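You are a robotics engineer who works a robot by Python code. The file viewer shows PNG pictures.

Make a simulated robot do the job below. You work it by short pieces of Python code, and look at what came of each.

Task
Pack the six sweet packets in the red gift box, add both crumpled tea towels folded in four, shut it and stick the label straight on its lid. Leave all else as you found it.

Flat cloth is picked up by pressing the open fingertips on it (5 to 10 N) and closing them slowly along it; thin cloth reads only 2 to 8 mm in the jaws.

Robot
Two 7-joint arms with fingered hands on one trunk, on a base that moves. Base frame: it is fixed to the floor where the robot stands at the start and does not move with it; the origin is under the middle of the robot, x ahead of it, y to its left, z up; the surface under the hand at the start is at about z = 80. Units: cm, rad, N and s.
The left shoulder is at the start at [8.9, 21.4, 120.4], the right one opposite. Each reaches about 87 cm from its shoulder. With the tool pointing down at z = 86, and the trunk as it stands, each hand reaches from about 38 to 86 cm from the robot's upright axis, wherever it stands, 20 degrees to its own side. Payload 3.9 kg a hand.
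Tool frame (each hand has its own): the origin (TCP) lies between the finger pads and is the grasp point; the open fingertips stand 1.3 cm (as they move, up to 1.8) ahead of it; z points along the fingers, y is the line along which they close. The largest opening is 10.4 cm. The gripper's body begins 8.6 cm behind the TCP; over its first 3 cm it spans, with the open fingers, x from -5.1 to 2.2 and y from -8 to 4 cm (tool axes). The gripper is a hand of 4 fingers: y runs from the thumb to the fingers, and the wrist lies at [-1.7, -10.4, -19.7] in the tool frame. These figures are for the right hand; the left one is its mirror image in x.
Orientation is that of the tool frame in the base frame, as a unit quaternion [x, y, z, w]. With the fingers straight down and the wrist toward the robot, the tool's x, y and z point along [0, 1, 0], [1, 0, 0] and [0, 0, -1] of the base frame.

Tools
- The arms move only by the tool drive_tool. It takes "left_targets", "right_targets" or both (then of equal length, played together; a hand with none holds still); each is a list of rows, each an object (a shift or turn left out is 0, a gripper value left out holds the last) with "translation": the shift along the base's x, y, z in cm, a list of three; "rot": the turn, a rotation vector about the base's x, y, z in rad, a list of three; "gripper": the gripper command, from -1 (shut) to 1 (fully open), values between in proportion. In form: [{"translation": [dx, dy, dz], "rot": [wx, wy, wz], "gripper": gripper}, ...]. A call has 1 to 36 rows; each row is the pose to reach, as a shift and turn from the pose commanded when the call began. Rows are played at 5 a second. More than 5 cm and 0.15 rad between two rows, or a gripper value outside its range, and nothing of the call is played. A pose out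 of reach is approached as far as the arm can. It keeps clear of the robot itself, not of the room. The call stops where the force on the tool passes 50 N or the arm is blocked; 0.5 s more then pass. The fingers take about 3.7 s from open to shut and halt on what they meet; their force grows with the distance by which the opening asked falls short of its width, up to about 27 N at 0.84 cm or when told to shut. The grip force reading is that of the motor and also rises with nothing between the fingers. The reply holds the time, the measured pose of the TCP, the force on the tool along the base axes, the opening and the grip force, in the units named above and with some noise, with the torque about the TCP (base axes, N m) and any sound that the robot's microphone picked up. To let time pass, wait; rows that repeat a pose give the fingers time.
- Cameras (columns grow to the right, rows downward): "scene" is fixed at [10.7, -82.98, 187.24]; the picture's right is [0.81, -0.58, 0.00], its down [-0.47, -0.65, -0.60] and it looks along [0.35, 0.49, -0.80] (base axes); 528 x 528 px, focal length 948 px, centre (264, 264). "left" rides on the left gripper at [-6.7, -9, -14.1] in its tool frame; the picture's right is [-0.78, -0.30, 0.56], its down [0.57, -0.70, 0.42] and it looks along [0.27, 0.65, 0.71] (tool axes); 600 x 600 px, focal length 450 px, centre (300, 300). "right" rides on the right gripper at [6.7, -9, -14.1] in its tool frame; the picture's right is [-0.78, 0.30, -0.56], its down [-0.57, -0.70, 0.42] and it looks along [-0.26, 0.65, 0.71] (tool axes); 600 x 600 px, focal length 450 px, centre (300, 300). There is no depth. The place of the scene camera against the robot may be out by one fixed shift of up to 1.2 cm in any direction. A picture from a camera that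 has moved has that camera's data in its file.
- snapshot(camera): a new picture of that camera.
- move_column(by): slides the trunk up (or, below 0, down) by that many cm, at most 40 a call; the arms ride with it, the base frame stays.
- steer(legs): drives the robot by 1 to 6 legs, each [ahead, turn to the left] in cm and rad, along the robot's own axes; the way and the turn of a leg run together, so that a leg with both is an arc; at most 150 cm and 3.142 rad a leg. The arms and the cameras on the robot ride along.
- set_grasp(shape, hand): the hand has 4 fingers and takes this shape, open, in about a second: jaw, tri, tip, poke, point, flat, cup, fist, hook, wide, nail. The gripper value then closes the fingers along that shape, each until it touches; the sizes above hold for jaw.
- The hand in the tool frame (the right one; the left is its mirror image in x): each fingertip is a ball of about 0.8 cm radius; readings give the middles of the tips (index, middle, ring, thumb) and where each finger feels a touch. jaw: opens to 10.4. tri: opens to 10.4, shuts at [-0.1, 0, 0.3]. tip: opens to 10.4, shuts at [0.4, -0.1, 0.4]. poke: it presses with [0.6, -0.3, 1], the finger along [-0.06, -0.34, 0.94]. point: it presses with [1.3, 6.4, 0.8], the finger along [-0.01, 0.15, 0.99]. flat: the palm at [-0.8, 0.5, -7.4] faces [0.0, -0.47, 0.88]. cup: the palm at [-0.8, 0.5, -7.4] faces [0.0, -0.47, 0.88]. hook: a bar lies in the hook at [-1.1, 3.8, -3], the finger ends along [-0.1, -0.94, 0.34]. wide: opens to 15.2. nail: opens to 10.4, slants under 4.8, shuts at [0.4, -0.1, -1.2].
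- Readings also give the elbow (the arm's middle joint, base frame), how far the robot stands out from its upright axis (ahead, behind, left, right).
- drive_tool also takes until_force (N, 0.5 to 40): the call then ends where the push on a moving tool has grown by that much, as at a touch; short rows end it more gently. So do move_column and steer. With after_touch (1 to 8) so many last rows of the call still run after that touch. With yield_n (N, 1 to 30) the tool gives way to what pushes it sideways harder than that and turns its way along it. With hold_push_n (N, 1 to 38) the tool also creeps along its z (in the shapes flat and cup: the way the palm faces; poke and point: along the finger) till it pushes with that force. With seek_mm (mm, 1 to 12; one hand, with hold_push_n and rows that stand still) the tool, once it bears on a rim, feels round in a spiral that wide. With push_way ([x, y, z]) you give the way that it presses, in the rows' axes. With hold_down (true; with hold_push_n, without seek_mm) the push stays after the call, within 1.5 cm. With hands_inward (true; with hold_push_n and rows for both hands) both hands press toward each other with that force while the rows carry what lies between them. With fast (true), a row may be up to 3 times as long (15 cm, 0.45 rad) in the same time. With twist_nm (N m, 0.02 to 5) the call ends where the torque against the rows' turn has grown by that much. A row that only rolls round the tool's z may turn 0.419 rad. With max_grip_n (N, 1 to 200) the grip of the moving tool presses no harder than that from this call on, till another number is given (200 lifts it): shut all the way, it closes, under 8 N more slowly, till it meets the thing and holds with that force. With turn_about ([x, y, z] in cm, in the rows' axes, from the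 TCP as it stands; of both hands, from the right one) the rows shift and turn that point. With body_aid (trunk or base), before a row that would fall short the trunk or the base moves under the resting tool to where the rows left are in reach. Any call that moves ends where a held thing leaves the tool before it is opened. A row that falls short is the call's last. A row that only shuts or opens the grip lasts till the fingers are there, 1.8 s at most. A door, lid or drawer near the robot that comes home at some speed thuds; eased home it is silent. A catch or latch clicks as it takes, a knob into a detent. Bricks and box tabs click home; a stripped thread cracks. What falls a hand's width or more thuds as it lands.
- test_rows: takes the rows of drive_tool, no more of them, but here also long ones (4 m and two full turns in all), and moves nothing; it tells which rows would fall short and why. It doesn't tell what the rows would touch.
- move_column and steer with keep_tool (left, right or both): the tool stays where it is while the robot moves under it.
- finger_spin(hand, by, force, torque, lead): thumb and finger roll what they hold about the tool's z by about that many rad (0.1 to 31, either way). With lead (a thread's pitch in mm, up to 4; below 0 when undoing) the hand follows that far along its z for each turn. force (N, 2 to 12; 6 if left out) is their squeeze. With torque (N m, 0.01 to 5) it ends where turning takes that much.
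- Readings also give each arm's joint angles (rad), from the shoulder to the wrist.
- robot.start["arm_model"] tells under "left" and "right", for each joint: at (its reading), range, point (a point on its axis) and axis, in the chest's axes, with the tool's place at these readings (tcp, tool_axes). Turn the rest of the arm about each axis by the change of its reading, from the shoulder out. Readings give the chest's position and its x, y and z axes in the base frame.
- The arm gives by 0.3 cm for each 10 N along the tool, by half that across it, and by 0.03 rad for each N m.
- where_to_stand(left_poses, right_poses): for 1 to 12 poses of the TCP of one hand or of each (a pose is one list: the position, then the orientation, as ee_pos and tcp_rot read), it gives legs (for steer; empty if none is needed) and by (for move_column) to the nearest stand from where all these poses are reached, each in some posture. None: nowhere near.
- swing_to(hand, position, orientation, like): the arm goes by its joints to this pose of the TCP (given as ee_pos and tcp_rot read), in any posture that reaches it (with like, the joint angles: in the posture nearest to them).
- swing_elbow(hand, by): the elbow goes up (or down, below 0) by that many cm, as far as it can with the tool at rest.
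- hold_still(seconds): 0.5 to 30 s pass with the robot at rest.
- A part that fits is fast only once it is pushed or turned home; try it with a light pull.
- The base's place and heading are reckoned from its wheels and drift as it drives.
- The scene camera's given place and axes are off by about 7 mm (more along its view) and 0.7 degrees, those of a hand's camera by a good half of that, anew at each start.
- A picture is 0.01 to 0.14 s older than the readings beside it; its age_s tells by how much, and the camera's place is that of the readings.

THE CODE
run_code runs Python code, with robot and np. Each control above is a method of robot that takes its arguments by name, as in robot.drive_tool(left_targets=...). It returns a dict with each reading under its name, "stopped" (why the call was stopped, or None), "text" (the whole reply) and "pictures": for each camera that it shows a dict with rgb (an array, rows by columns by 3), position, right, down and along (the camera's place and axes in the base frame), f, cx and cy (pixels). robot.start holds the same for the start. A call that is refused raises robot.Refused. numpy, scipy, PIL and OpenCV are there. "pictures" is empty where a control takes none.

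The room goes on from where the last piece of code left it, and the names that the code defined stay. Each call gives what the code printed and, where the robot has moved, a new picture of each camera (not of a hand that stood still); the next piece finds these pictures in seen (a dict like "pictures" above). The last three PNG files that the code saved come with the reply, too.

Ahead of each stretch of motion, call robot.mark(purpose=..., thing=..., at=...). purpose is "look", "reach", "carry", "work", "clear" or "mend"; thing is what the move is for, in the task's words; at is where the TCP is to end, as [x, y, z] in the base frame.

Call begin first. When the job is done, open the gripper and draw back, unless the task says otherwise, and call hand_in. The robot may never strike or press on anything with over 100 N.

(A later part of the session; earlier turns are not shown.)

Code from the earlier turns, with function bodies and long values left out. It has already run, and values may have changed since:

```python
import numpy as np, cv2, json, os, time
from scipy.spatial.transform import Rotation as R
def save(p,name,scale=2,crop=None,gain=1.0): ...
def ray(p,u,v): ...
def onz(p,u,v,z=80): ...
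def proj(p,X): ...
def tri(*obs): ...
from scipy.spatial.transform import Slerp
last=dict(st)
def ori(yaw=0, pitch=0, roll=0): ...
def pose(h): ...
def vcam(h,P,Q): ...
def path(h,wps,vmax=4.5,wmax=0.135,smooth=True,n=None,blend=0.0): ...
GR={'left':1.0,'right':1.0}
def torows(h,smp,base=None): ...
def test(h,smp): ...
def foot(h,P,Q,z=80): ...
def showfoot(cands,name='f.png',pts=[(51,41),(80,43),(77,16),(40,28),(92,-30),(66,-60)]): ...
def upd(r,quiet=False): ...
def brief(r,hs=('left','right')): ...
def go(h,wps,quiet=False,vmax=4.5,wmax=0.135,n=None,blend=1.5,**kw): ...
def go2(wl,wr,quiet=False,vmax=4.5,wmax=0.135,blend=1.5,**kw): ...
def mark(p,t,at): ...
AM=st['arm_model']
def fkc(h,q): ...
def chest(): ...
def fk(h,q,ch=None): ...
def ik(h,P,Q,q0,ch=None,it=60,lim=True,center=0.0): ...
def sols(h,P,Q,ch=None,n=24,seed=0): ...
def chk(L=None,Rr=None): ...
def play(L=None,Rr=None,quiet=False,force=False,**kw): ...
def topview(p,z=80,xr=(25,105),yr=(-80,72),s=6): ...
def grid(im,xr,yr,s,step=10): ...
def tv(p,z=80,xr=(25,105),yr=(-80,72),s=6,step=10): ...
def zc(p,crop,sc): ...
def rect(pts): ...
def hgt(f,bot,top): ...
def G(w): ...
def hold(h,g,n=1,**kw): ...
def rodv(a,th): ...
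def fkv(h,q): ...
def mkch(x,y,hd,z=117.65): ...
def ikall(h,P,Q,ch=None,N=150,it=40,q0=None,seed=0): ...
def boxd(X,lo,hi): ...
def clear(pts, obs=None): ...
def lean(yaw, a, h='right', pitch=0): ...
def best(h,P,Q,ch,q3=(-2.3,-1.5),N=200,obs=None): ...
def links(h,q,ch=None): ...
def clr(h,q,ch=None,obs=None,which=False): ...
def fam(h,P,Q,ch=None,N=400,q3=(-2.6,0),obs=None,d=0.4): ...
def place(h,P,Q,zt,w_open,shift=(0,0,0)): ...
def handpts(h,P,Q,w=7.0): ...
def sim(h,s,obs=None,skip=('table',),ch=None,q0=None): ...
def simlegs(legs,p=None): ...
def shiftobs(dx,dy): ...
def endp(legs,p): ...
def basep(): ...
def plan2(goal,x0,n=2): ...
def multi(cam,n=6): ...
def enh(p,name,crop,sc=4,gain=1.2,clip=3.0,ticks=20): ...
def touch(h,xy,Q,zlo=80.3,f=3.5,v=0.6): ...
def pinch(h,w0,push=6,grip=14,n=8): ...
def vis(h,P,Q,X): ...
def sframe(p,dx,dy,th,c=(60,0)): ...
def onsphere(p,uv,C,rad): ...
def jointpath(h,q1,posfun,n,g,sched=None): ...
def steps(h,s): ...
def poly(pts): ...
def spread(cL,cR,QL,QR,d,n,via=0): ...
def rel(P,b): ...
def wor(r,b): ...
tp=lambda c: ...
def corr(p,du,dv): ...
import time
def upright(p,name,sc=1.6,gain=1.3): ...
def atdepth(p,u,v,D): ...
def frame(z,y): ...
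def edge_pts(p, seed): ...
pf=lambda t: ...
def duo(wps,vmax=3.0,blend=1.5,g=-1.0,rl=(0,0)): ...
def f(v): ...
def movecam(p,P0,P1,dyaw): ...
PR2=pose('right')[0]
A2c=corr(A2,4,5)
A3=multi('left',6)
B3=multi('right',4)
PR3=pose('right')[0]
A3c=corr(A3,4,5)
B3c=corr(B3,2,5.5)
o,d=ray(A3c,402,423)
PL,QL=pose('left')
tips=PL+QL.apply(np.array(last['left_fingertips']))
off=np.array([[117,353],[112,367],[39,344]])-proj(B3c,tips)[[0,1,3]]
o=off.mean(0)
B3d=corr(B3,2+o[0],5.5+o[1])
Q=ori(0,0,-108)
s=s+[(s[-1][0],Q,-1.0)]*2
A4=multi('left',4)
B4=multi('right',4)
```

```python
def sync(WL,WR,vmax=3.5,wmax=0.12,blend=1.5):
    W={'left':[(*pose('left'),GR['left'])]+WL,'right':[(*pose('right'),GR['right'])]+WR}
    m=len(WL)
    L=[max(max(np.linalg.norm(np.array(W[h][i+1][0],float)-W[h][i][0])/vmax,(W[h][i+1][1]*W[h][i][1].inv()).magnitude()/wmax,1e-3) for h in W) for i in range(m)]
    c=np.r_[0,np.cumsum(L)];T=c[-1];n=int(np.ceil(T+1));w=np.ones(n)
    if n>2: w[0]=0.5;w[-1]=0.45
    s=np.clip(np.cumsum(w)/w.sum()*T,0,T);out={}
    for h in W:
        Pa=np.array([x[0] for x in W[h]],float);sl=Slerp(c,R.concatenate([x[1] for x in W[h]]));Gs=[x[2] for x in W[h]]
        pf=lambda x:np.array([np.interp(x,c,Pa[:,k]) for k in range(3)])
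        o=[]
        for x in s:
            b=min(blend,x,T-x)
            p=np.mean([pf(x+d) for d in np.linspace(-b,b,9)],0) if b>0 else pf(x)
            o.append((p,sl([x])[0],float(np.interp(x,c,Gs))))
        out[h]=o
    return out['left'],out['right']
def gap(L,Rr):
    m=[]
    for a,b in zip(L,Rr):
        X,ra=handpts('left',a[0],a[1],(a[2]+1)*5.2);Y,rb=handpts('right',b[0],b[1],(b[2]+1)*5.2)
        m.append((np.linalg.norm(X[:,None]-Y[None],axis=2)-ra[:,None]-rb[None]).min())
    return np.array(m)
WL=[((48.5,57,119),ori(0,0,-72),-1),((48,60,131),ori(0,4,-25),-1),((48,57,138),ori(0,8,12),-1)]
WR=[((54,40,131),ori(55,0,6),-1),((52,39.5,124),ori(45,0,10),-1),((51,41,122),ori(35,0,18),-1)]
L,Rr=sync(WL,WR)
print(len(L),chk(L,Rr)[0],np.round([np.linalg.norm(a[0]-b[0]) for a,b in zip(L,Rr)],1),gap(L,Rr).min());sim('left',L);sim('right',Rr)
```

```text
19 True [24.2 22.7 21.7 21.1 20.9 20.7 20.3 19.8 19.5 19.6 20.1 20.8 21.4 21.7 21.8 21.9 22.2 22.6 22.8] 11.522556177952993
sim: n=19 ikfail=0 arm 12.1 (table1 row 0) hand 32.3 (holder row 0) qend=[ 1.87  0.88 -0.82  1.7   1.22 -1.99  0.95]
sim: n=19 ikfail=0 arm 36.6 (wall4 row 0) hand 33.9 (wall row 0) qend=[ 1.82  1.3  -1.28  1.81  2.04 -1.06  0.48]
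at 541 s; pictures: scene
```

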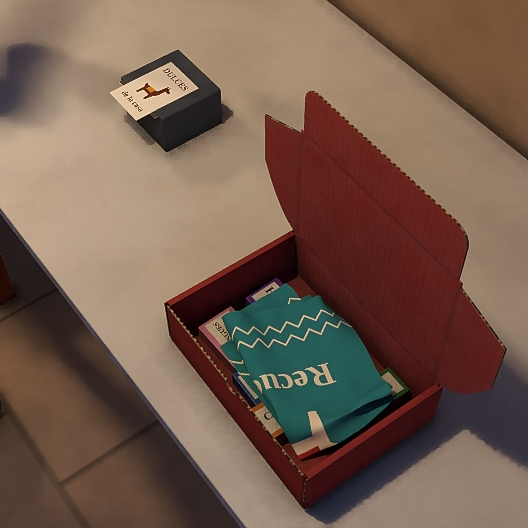

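```python
mark('mend','yellow tea towel',(48,57,138))
Rr2=Rr+[(Rr[-1][0],Rr[-1][1],G(3.5))]
r=play(L+[L[-1]],Rr2)
WL=[((48,56.5,139.5),ori(0,9,20),-1),((48,56,140),ori(0,10,30),-1)]
WR=[((49,34,119),ori(22,0,42),G(4.5)),((46,33,106),ori(5,0,84),G(5))]
L,Rr=sync(WL,WR)
print(len(L),chk(L,Rr)[0],gap(L,Rr).min());sim('left',L);sim('right',Rr)
B=multi('right',3);upright(B,'r.png')
```

```text
t=546.2 stopped=None
  L p=[48.03, 57.03, 138.04] F=[0.6, -0.6, -0.7] w=0.0 gf=21.8
  R p=[50.95, 41.04, 122.02] F=[-0.9, 0.1, 0.2] w=3.65 gf=0.0
  extra: {"left joints allow a turn about the tool's z of": [1.92, -1.571], "right joints allow a turn about the tool's z of": [2.269, -1.745]}
12 True 12.522987273835767
sim: n=12 ikfail=0 arm 41.0 (table0 row 0) hand 43.5 (wall row 11) qend=[ 2.14  0.83 -1.18  1.61  1.24 -1.99  0.85]
sim: n=12 ikfail=2 arm 16.7 (holder4 row 11) hand 14.9 (holder row 11) qend=[ 0.14  1.44 -0.24  2.07  2.84 -0.41  0.05]
at 547 s; pictures: scene, right, left, r.png
```

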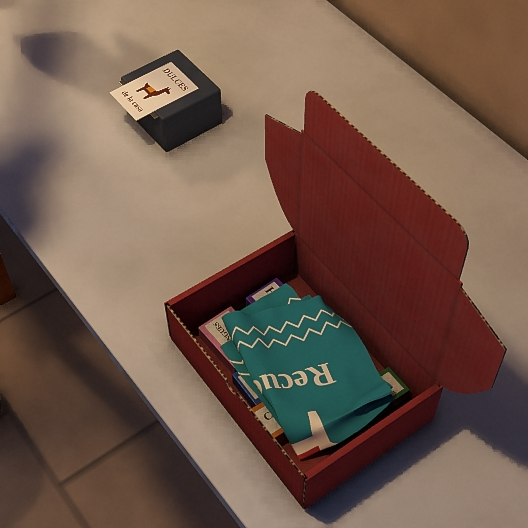

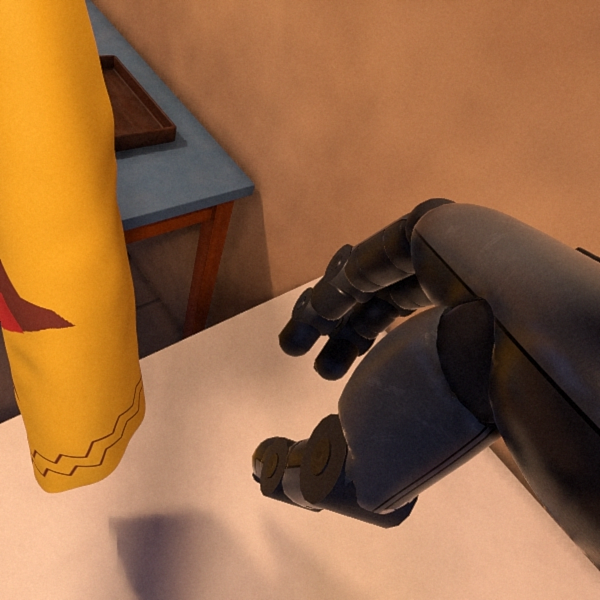

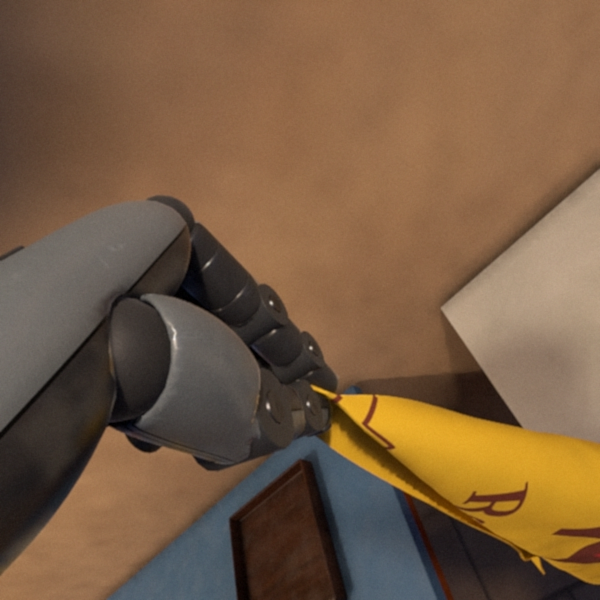

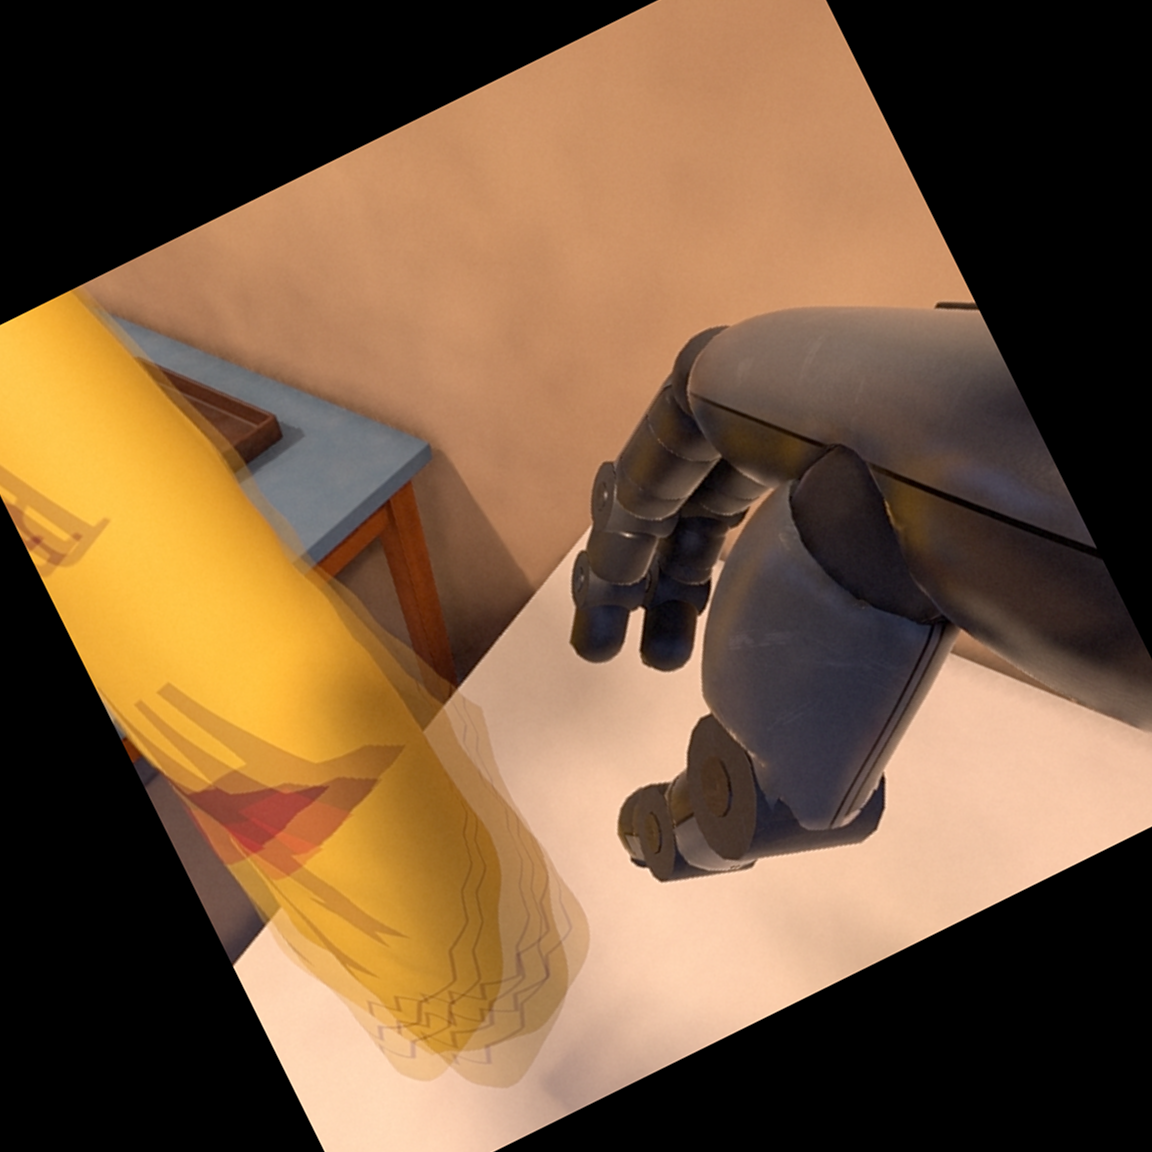

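```python
mark('mend','yellow tea towel corner',(46,33,106))
r=play(L,Rr)
print(last['right_joint angles'],last['left_joint angles'],last['right_elbow'] if 'right_elbow' in last else [k for k in last if 'elbow' in k])
time.sleep(2.2)
```

```text
t=550.5 stopped=None
  L p=[47.97, 55.96, 139.97] F=[0.6, -0.8, -0.7] w=0.0 gf=20.7
  R p=[45.99, 32.94, 106.03] F=[-2.0, 0.3, -0.1] w=4.86 gf=0.0
  extra: {"left joints allow a turn about the tool's z of": [1.745, -1.396], "right joints allow a turn about the tool's z of": [2.793, -3.316]}
[0.155, 1.452, -0.255, 2.065, 2.866, -0.415, 0.042] [2.33, 0.892, -1.428, 1.623, 1.412, -1.836, 0.888] [7.31, -3.61, 114.3]
at 551 s; pictures: scene, right, left
```

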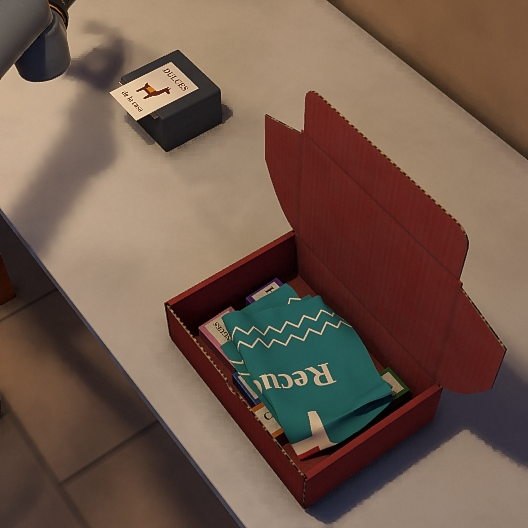

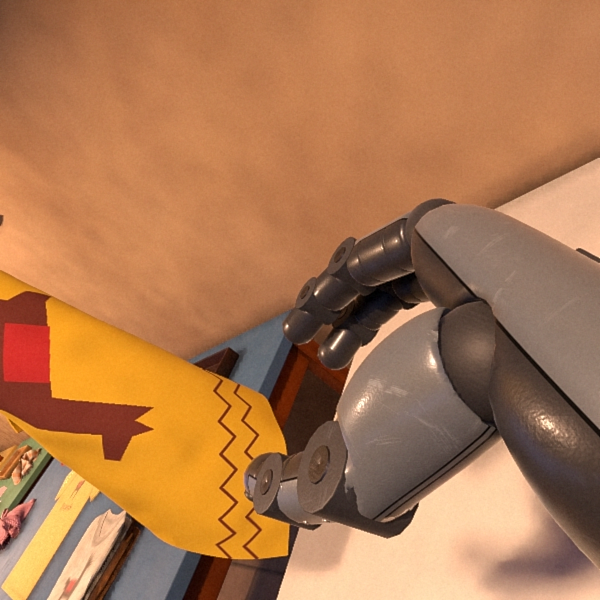

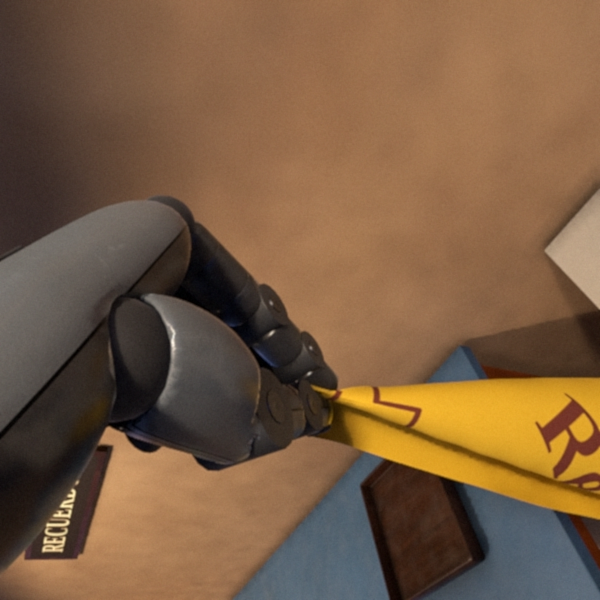

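```python
time.sleep(1.0)
B5=multi('right',5);A5=multi('left',4);upright(B5,'r.png');upright(A5,'l.png')
```

```text
at 553 s; pictures: r.png, l.png
```

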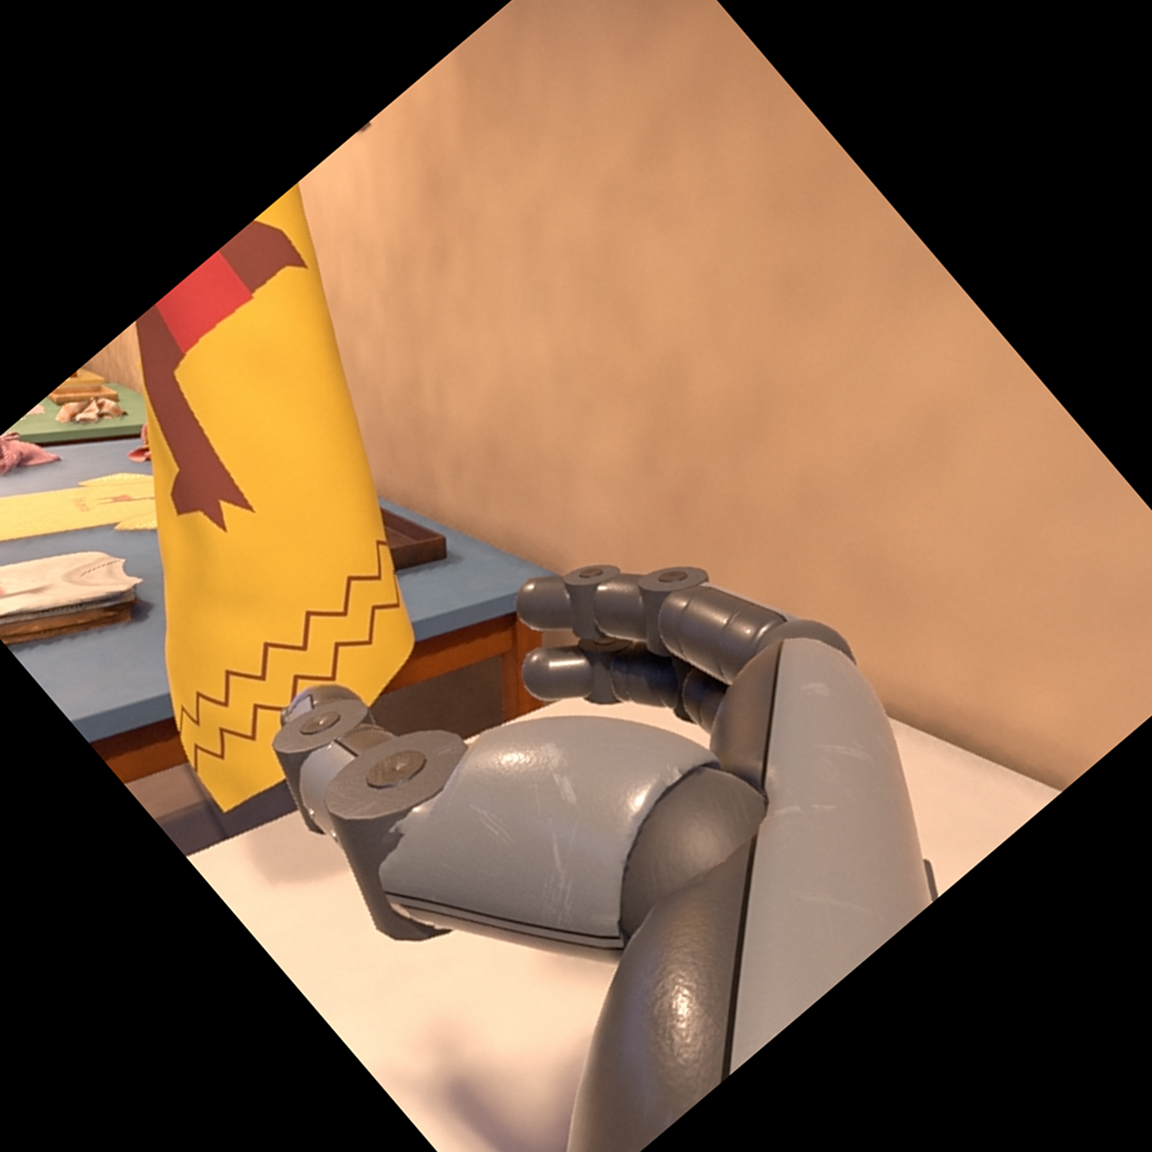

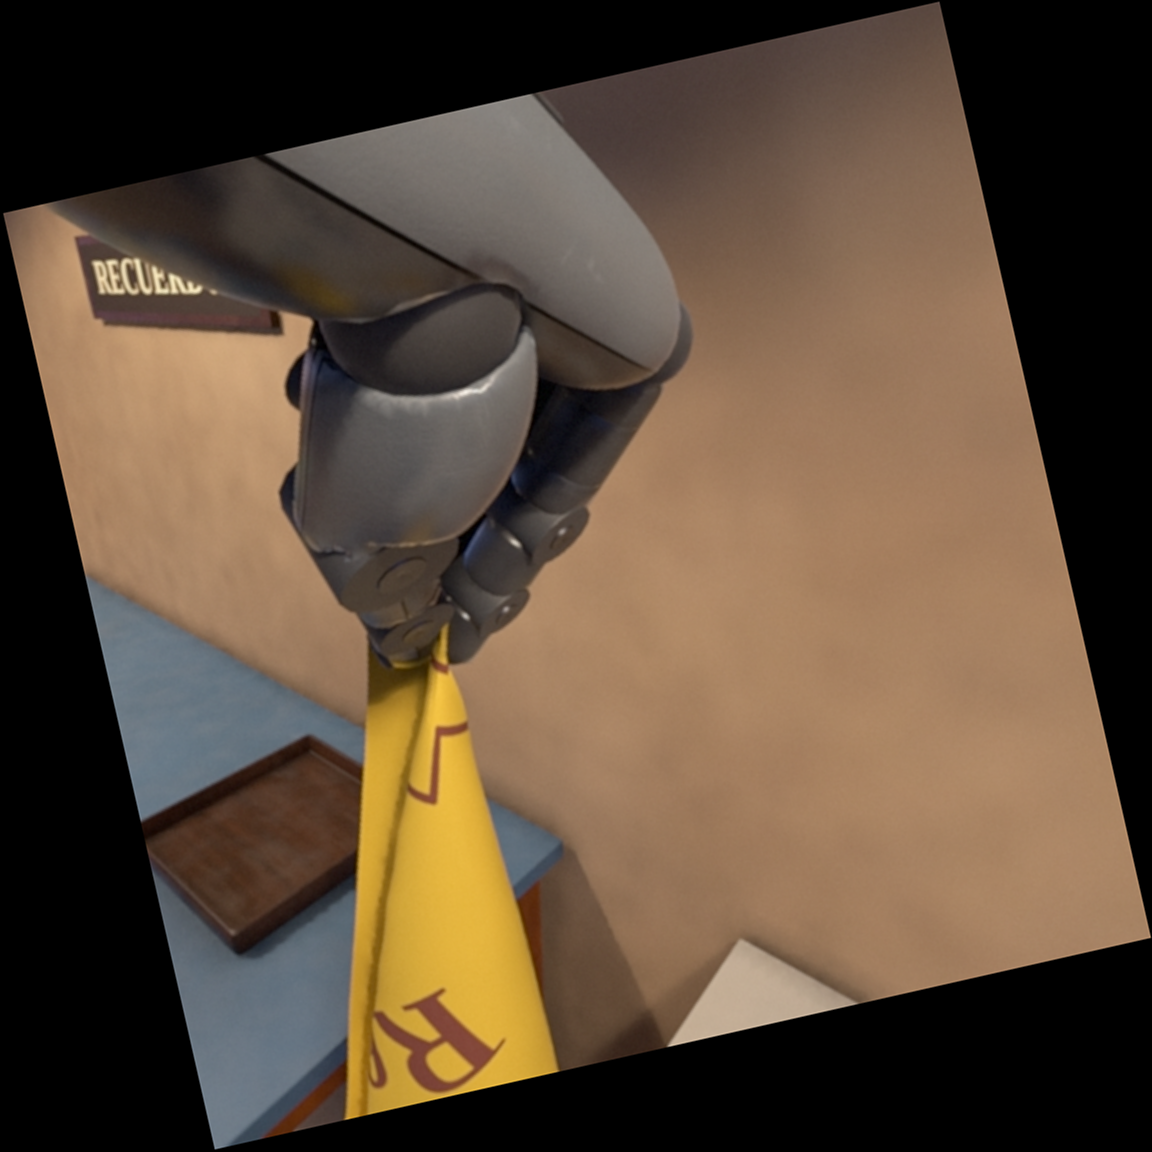

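```python
print(last['left_joint angles'],AM['left']['range'])
for P in ((48,56,140),(52,54,140),(45,50,140)):
  for yw in (-100,-140,-180,-210):
    wl=[(np.array([48,56,140])+(np.array(P)-[48,56,140])*k/6,ori(yw*k/6,10,30),-1) for k in range(1,7)]
    L=path('left',wl,3,0.14)
    print(P,yw,len(L),chk(L)[1][:150].replace('\n',' | '))
    sim('left',L)
```

```text
[2.33, 0.892, -1.428, 1.623, 1.412, -1.836, 0.888] [[-1.15192, 2.96706], [-0.40143, 2.56563], [-2.56563, 2.56563], [0.03491, 2.51327], [-2.86234, 2.86234], [-2.00713, 2.00713], [-3.00197, 3.00197]]
(48, 56, 140) -100 14 every row is in reach | left fingertips at the last pose, as now bent (base frame): [[47.6, 55.7, 139.4], [49.1, 56.0, 140.3], [47.7, 57.7, 146.9], [48.
sim: n=14 ikfail=0 arm 40.8 (table0 row 13) hand 43.5 (wall row 4) qend=[ 1.87  1.19 -0.88  1.49  2.3  -1.33 -0.87]
(48, 56, 140) -140 19 every row is in reach | left fingertips at the last pose, as now bent (base frame): [[47.4, 56.1, 139.4], [48.8, 55.3, 140.3], [48.8, 57.5, 146.9], [48.
sim: n=19 ikfail=0 arm 38.4 (wall3 row 18) hand 41.9 (wall row 18) qend=[ 1.93  0.8  -0.74  0.79  2.49 -1.96 -1.47]
(48, 56, 140) -180 24 left hand would fall short: row 20, 21, 22, 23, 24 (row 20: joint 6 at its end (1 is at the shoulder); short by 0.0 cm and 0.157 rad; the last pose is
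sim: n=24 ikfail=6 arm 39.1 (wall3 row 17) hand 34.8 (wall row 23) qend=[ 1.91  0.84 -0.75  0.86  2.49 -1.9  -1.44]
(48, 56, 140) -210 28 left hand would fall short: row 20, 21, 22, 23, 24, 25, 26, 27, 28 (row 20: joint 5, 6 at its end (1 is at the shoulder); short by 0.1 cm and 0.122 ra
sim: n=28 ikfail=10 arm 39.4 (wall3 row 17) hand 29.8 (wall row 27) qend=[ 1.91  0.85 -0.75  0.88  2.49 -1.89 -1.42]
(52, 54, 140) -100 14 every row is in reach | left fingertips at the last pose, as now bent (base frame): [[51.6, 53.7, 139.4], [53.1, 54.0, 140.3], [51.7, 55.7, 146.9], [52.
sim: n=14 ikfail=0 arm 40.8 (table0 row 13) hand 41.3 (wall row 10) qend=[ 1.89  1.04 -0.89  1.32  2.22 -1.36 -0.92]
(52, 54, 140) -140 19 left hand would fall short: row 19 (row 19: joint 6 at its end (1 is at the shoulder); short by 0.2 cm and 0.07 rad; the last pose is in reach with th
sim: n=19 ikfail=2 arm 37.8 (wall3 row 16) hand 37.9 (wall row 18) qend=[ 1.96  0.76 -0.78  0.75  2.37 -1.82 -1.41]
(52, 54, 140) -180 24 left hand would fall short: row 19, 20, 21, 22, 23, 24 (row 19: joint 6 at its end (1 is at the shoulder); short by 0.2 cm and 0.122 rad; no clear pos
sim: n=24 ikfail=7 arm 38.4 (wall3 row 16) hand 30.8 (wall row 23) qend=[ 1.94  0.79 -0.77  0.81  2.4  -1.81 -1.4 ]
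(52, 54, 140) -210 28 left hand would fall short: row 19, 20, 21, 22, 23, 24, 25, 26, 27, 28 (row 19: joint 6 at its end (1 is at the shoulder); short by 0.2 cm and 0.087 r
sim: n=28 ikfail=10 arm 36.8 (wall3 row 17) hand 25.8 (wall row 27) qend=[ 2.    0.69 -0.75  0.6   2.39 -1.96 -1.52]
(45, 50, 140) -100 14 every row is in reach | left fingertips at the last pose, as now bent (base frame): [[44.6, 49.7, 139.4], [46.1, 50.0, 140.3], [44.7, 51.7, 146.9], [45.
sim: n=14 ikfail=0 arm 40.8 (table0 row 13) hand 43.9 (wall row 0) qend=[ 1.9   1.14 -0.86  1.62  2.23 -1.25 -0.71]
(45, 50, 140) -140 19 every row is in reach | left fingertips at the last pose, as now bent (base frame): [[44.4, 50.1, 139.4], [45.8, 49.3, 140.3], [45.8, 51.5, 146.9], [45.
sim: n=19 ikfail=0 arm 40.7 (table0 row 15) hand 43.9 (wall row 0) qend=[ 1.89  0.81 -0.71  1.04  2.51 -1.78 -1.35]
(45, 50, 140) -180 24 left hand would fall short: row 21, 22, 23, 24 (row 21: joint 5, 6 at its end (1 is at the shoulder); short by 0.3 cm and 0.14 rad; the last pose is i
sim: n=24 ikfail=5 arm 39.5 (wall3 row 18) hand 37.8 (wall row 23) qend=[ 1.92  0.75 -0.71  0.89  2.52 -1.91 -1.43]
(45, 50, 140) -210 28 left hand would fall short: row 21, 22, 23, 24, 25, 26, 27, 28 (row 21: joint 5, 6 at its end (1 is at the shoulder); short by 0.3 cm and 0.14 rad; no
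sim: n=28 ikfail=9 arm 39.4 (wall3 row 18) hand 32.8 (wall row 27) qend=[ 1.92  0.77 -0.71  0.88  2.51 -1.91 -1.44]
at 553 s; pictures: scene
```

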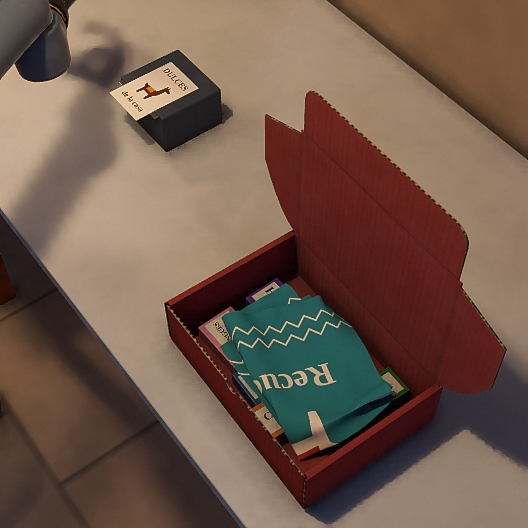

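```python
wl=[(np.array([48,56,140])+(np.array([47,55,141])-[48,56,140])*k/6,ori(-125*k/6,10+8*k/6,30-4*k/6),-1) for k in range(1,7)]
L=path('left',wl,3,0.12)
mark('mend','yellow tea towel',(47,55,141))
r=play(L)
time.sleep(2.2)
```

```text
t=557.5 stopped=None
  L p=[47.02, 55.06, 141.0] F=[0.7, -0.9, -0.7] w=0.0 gf=21.1
  extra: {"left joints allow a turn about the tool's z of": [0.349, -3.84]}
at 558 s; pictures: scene, left
```

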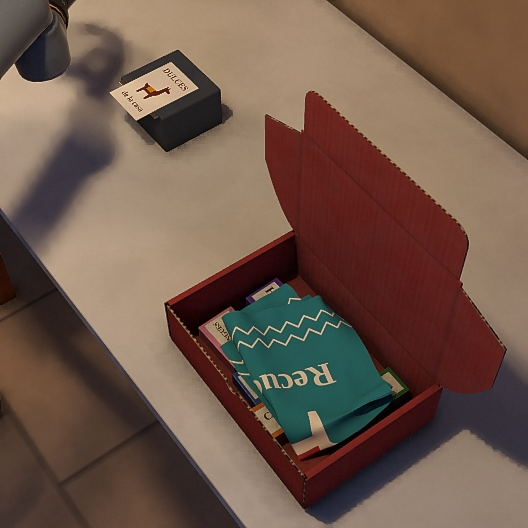

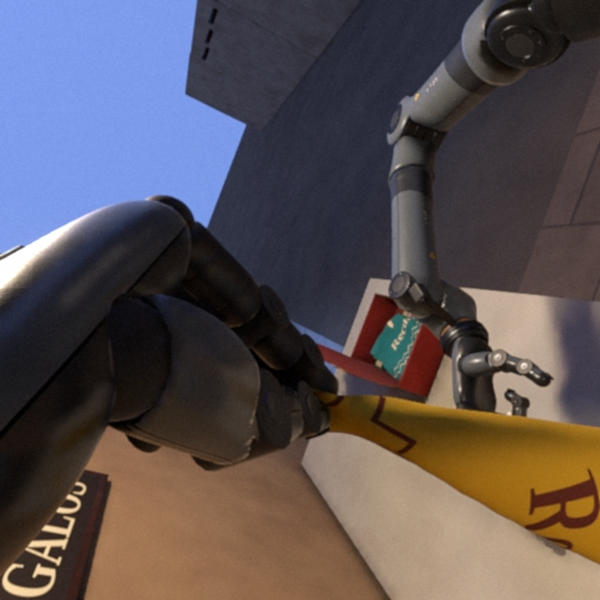

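```python
time.sleep(1.5)
B6=multi('right',5);A6=multi('left',4);upright(B6,'r.png');upright(A6,'l.png')
```

```text
at 560 s; pictures: r.png, l.png
```

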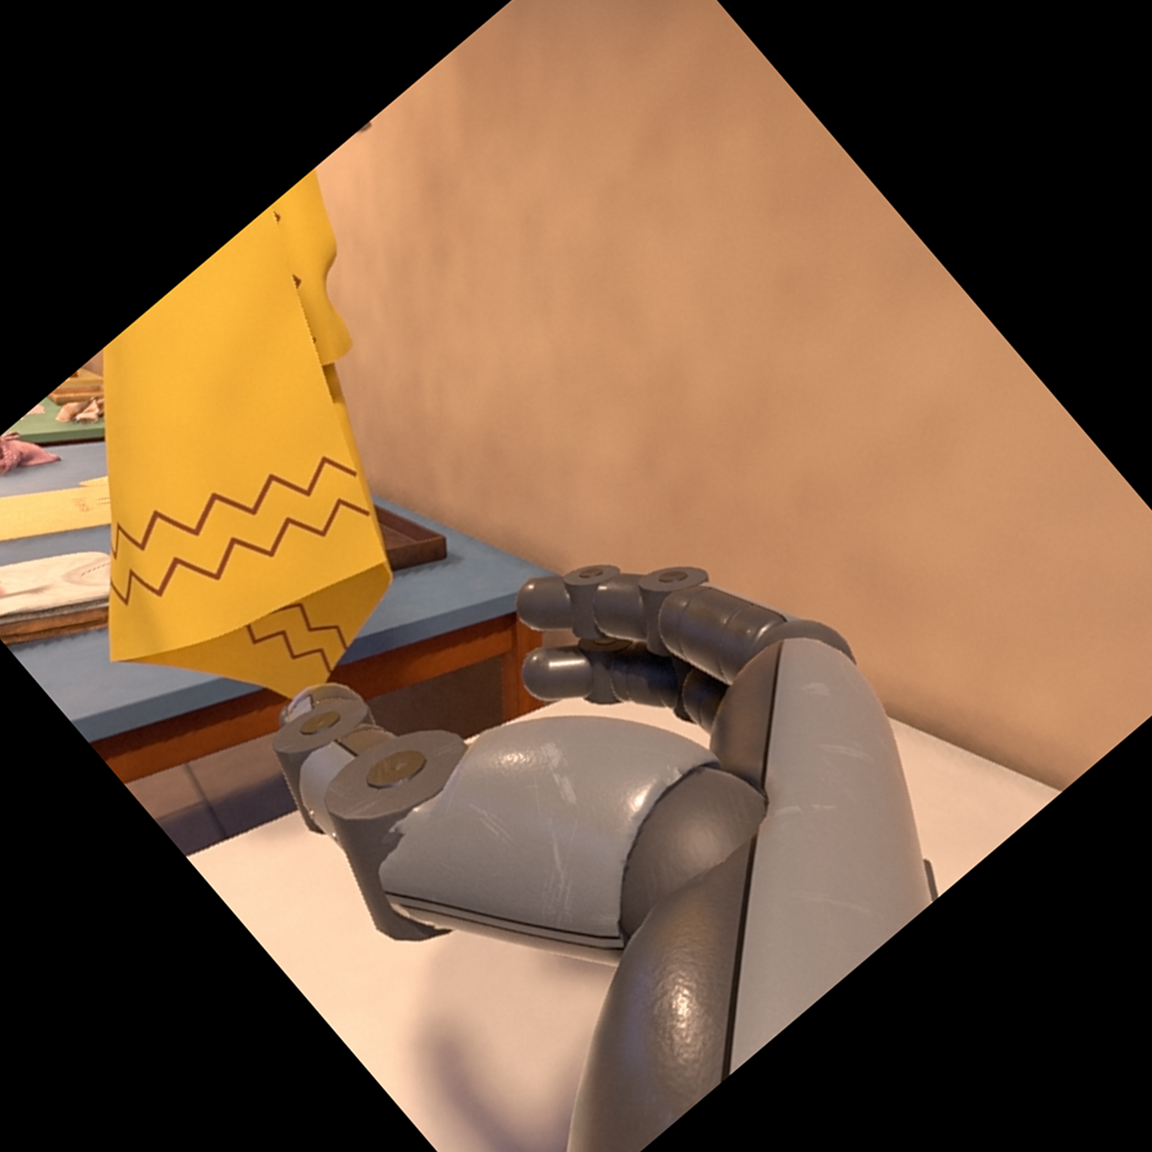

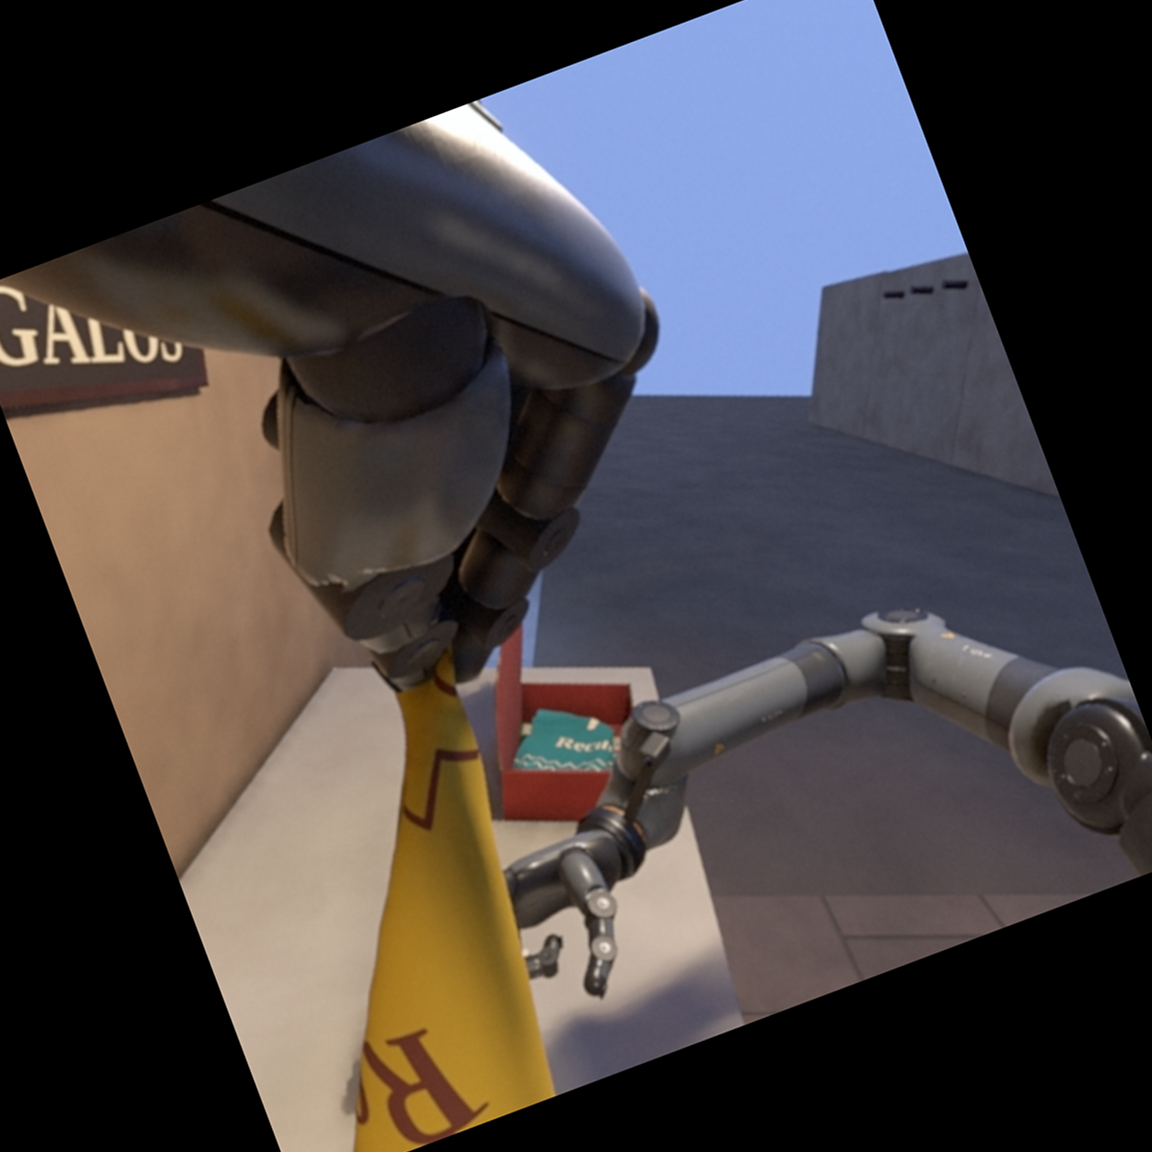

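```python
enh(B6,'b.png',(40,300,320,600),sc=4,clip=2.0)
PL6=pose('left')[0];B6c=corr(B6,2,5.5);print(B6['position'])
```

```text
[ 38.15  18.9  114.2 ]
at 560 s; pictures: b.png
```

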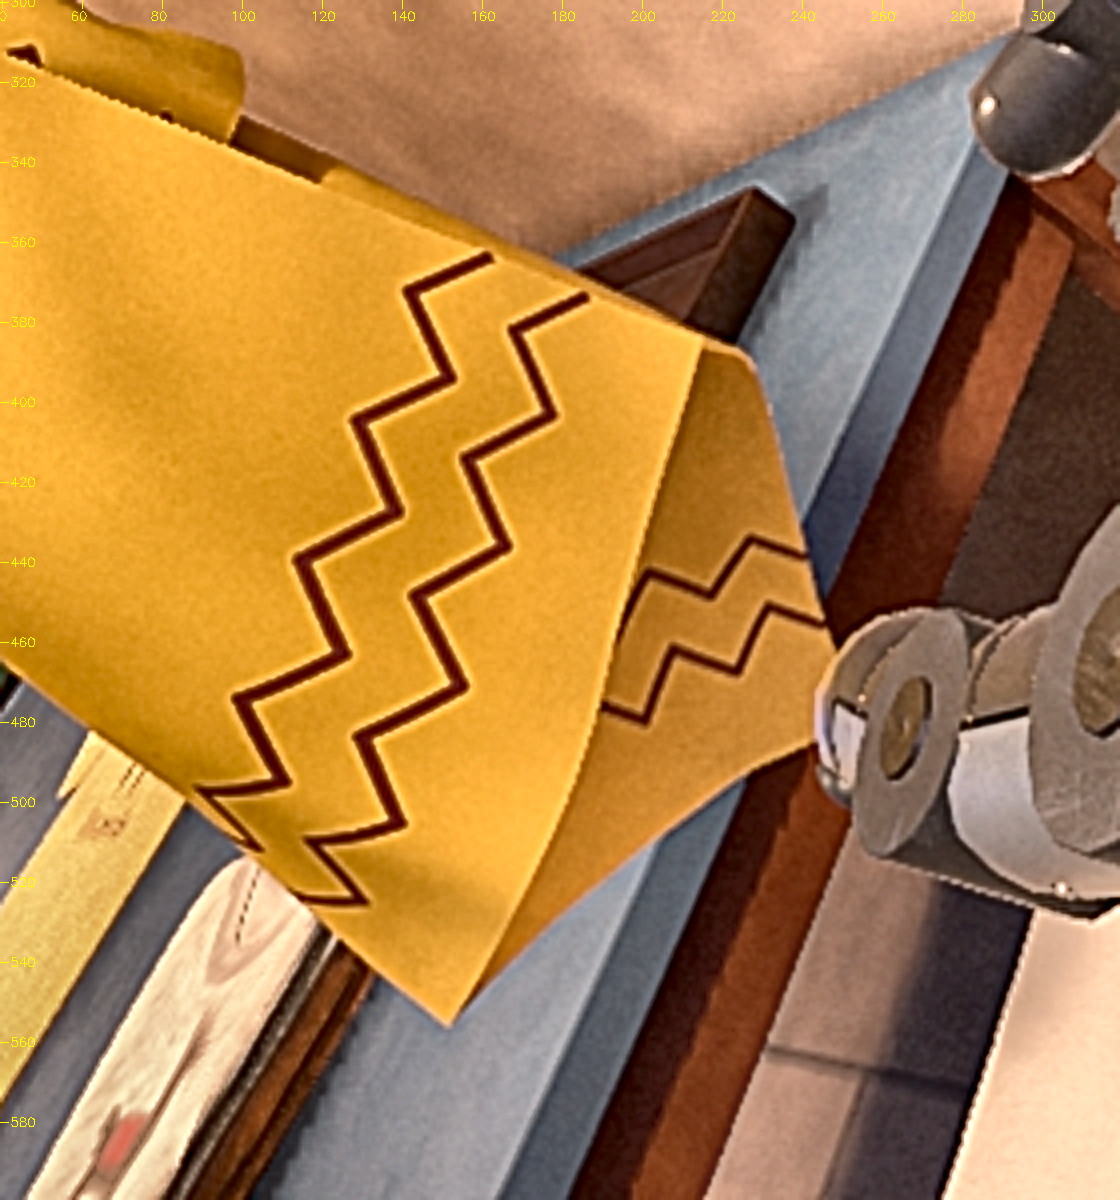

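```python
from scipy.optimize import least_squares
# zigzag vertices (outer row, inner row), from the long edge inward
zo=[(186,374),(168,382),(177,403),(156,414),(166,436),(143,449),(155,471),(129,484),(139,506)]
zi=[(162,364),(142,373),(152,394),(128,405),(139,427),(114,439),(126,463),(99,474),(111,494)]
def fitpanel(p,K,zo,zi,PL,Ld=39.3,x0=None):
    def model(x):
        O=x[:3];Rm=R.from_rotvec(x[3:6]);s0,hp,a0,amp,gp=x[6:11]
        pts=[[0,0,0]]+[[s0+k*hp,a0+amp*(k%2),0] for k in range(len(zo))]+[[s0+k*hp,a0+gp+amp*(k%2),0] for k in range(len(zi))]
        return O+Rm.apply(np.array(pts)),O,Rm
    def f(x):
        X,O,Rm=model(x);e=(proj(p,X)-np.array([K]+zo+zi)).ravel()
        return np.r_[e,3*(np.linalg.norm(O-PL)-Ld),0.5*(O+Rm.apply([1.4,Ld,0])-PL)]
    best=None
    for yw in (140,160,180,200):
        Rm=R.from_matrix(np.array([[np.cos(np.radians(yw)),np.sin(np.radians(yw)),0],[0,0,1],np.cross([np.cos(np.radians(yw)),np.sin(np.radians(yw)),0],[0,0,1])]).T)
        s=least_squares(f,np.r_[52,50,102,Rm.as_rotvec(),0.1,1.45,2.7,1.3,2.0])
        if best is None or s.cost<best.cost: best=s
    X,O,Rm=model(best.x);print('cost',best.cost,'K',O,'hemdir',Rm.apply([1,0,0]),'edge',Rm.apply([0,1,0]),best.x[6:]);return O,Rm
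for Ld in (38,39.3,40): O,Rm=fitpanel(B6c,(215,385),zo,zi,PL6,Ld)
```

```text
cost 25.753796977085212 K [ 51.54  50.39 103.35] hemdir [-0.98  0.07 -0.21] edge [-0.2   0.11  0.97] [-0.05  1.17  2.25  1.2   1.98]
cost 24.32207245188555 K [ 53.06  53.95 102.12] hemdir [-0.97  0.07 -0.21] edge [-0.21  0.04  0.98] [0.01 1.29 2.57 1.34 2.23]
cost 24.044734094996763 K [ 53.76  55.6  101.55] hemdir [-0.97  0.07 -0.22] edge [-0.22  0.    0.98] [0.05 1.34 2.73 1.42 2.34]
at 560 s; pictures: none, as the robot has not moved
```

```python
for PLn,QLn,dy in (((42,53,143),ori(-143,22,22),-18),((41,52,143),ori(-150,28,20),-25)):
    k=np.array(PLn)+R.from_euler('z',dy,degrees=True).apply(np.array([52.3,52,102.7])-PL6)
    for yw in (30,40):
        Q=ori(yw,0,92);pre=k-Q.apply([0,0,10])+[0,0,0.5];g=k+Q.apply([0,0,1.5])+[0,0,1.5]
        L,Rr=sync([(PLn,QLn,-1)],[(pre,Q,G(4.6))],2.5,0.08)
        print(k,pre,len(L),chk(L,Rr)[1][:200]);sim('left',L);sim('right',Rr);print(vis('right',pre,Q,[k,k+[0,0,4]]))
        print(chk(L,Rr+path('right',[(pre,Q,G(4.6)),(g,Q,G(4))],50,5,n=40)[-1:])[0])
```

```text
[ 46.08  48.46 104.7 ] [ 51.07  39.8  104.85] 7 every row is in reach
left fingertips at the last pose, as now bent (base frame): [[41.5, 53.3, 142.5], [42.8, 52.1, 143.1], [44.6, 54.4, 149.4], [42.6, 53.1, 142.5]]
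right fingertips at the last pose
sim: n=7 ikfail=0 arm 39.4 (wall3 row 6) hand 43.6 (wall row 0) qend=[ 1.93  0.76 -0.65  0.81  2.67 -1.98 -1.19]
sim: n=7 ikfail=0 arm 11.3 (holder3 row 6) hand 12.2 (holder row 6) qend=[ 0.65  0.96 -0.56  1.51  2.68 -0.98  0.11]
(array([ True,  True]), array([[208.1 , 441.64],
       [145.1 , 405.68]]))
True
[ 46.08  48.46 104.7 ] [ 52.5   40.8  104.85] 9 every row is in reach
left fingertips at the last pose, as now bent (base frame): [[41.5, 53.3, 142.5], [42.8, 52.1, 143.1], [44.6, 54.4, 149.4], [42.6, 53.1, 142.5]]
right fingertips at the last pose
sim: n=9 ikfail=0 arm 39.4 (wall3 row 8) hand 43.6 (wall row 0) qend=[ 1.93  0.76 -0.65  0.81  2.67 -1.98 -1.19]
sim: n=9 ikfail=0 arm 11.3 (holder3 row 8) hand 12.5 (holder row 8) qend=[ 0.81  0.81 -0.6   1.23  2.63 -1.24  0.11]
(array([ True,  True]), array([[208.1 , 441.64],
       [145.1 , 405.68]]))
True
[ 44.49  47.   104.7 ] [ 49.49  38.34 104.85] 8 left hand would fall short: row 7, 8 (row 7: joint 5, 6 at its end (1 is at the shoulder); short by 0.9 cm and 0.07 rad; the last pose is in reach with the trunk moved by 10.0 cm; with body_aid the ro
sim: n=8 ikfail=3 arm 38.3 (wall3 row 4) hand 43.0 (wall row 6) qend=[ 1.9   0.76 -0.65  0.79  2.67 -1.96 -1.19]
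sim: n=8 ikfail=0 arm 11.3 (holder3 row 7) hand 12.1 (holder row 7) qend=[ 0.59  1.02 -0.53  1.57  2.7  -0.98  0.11]
(array([ True,  True]), array([[208.1 , 441.64],
       [145.1 , 405.68]]))
False
[ 44.49  47.   104.7 ] [ 50.92  39.34 104.85] 9 left hand would fall short: row 8, 9 (row 8: joint 5, 6 at its end (1 is at the shoulder); short by 0.9 cm and 0.07 rad; the last pose is in reach with the trunk moved by 10.0 cm; with body_aid the ro
sim: n=9 ikfail=3 arm 38.2 (wall3 row 5) hand 43.0 (wall row 7) qend=[ 1.91  0.74 -0.65  0.78  2.68 -1.98 -1.18]
sim: n=9 ikfail=0 arm 11.3 (holder3 row 8) hand 12.2 (holder row 8) qend=[ 0.76  0.87 -0.58  1.31  2.66 -1.23  0.11]
(array([ True,  True]), array([[208.1 , 441.64],
       [145.1 , 405.68]]))
False
at 560 s; pictures: scene
```

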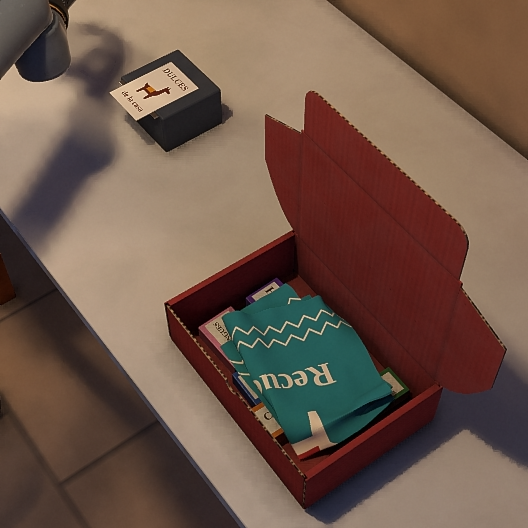

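```python
Q=ori(44,0,92)
L,Rr=sync([((42,53,143),ori(-141,22,22),-1)],[((54,40,104.8),Q,G(4.6))],2.0,0.07)
sim('right',Rr)
mark('mend','yellow tea towel corner',(54,40,104.8))
r=play(L,Rr)
time.sleep(2.2)
```

```text
sim: n=11 ikfail=0 arm 11.2 (holder3 row 10) hand 12.4 (holder row 10) qend=[ 0.91  0.73 -0.6   1.01  2.6  -1.41  0.08]
t=562.8 stopped=None
  L p=[42.01, 52.99, 142.97] F=[0.7, -0.6, -0.9] w=0.0 gf=20.9
  R p=[53.95, 40.07, 104.87] F=[-1.9, 0.9, 0.6] w=4.74 gf=0.0
  extra: {"left joints allow a turn about the tool's z of": [0.0, -3.665], "right joints allow a turn about the tool's z of": [1.571, -0.698]}
at 563 s; pictures: scene, right, left
```

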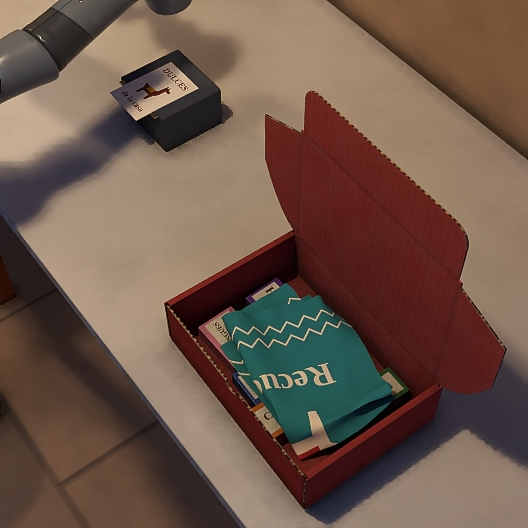

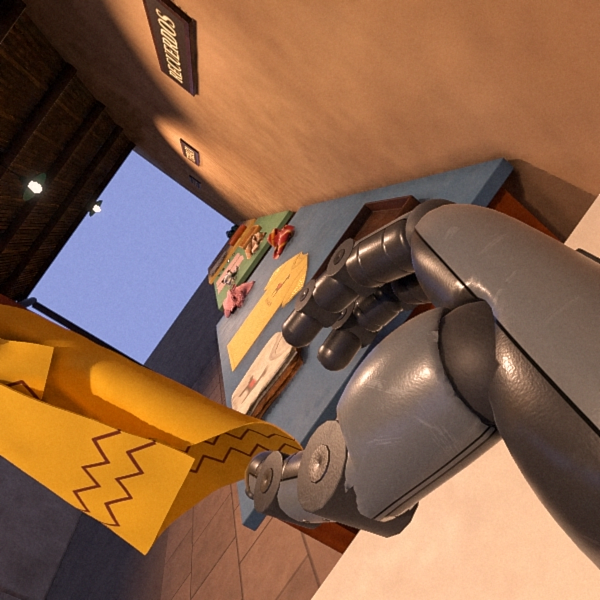

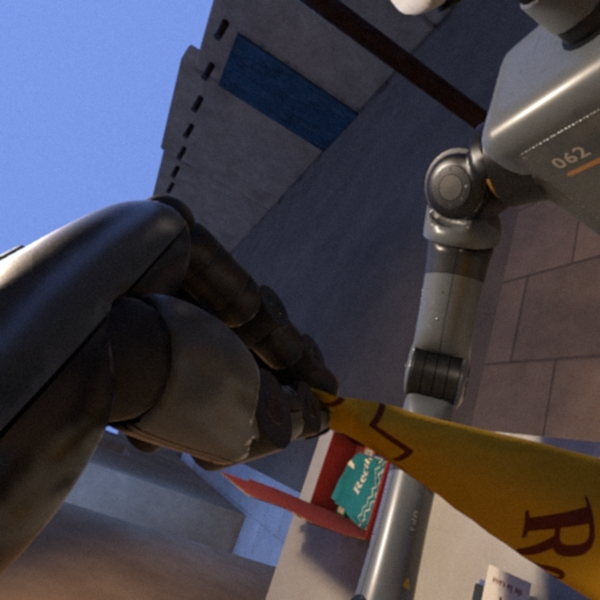

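```python
time.sleep(1.5)
B7=multi('right',5);PL7=pose('left')[0];upright(B7,'r.png');enh(B7,'b.png',(20,280,340,600),sc=3.5,clip=2.0)
A7=multi('left',3);upright(A7,'l.png')
```

```text
at 565 s; pictures: r.png, b.png, l.png
```

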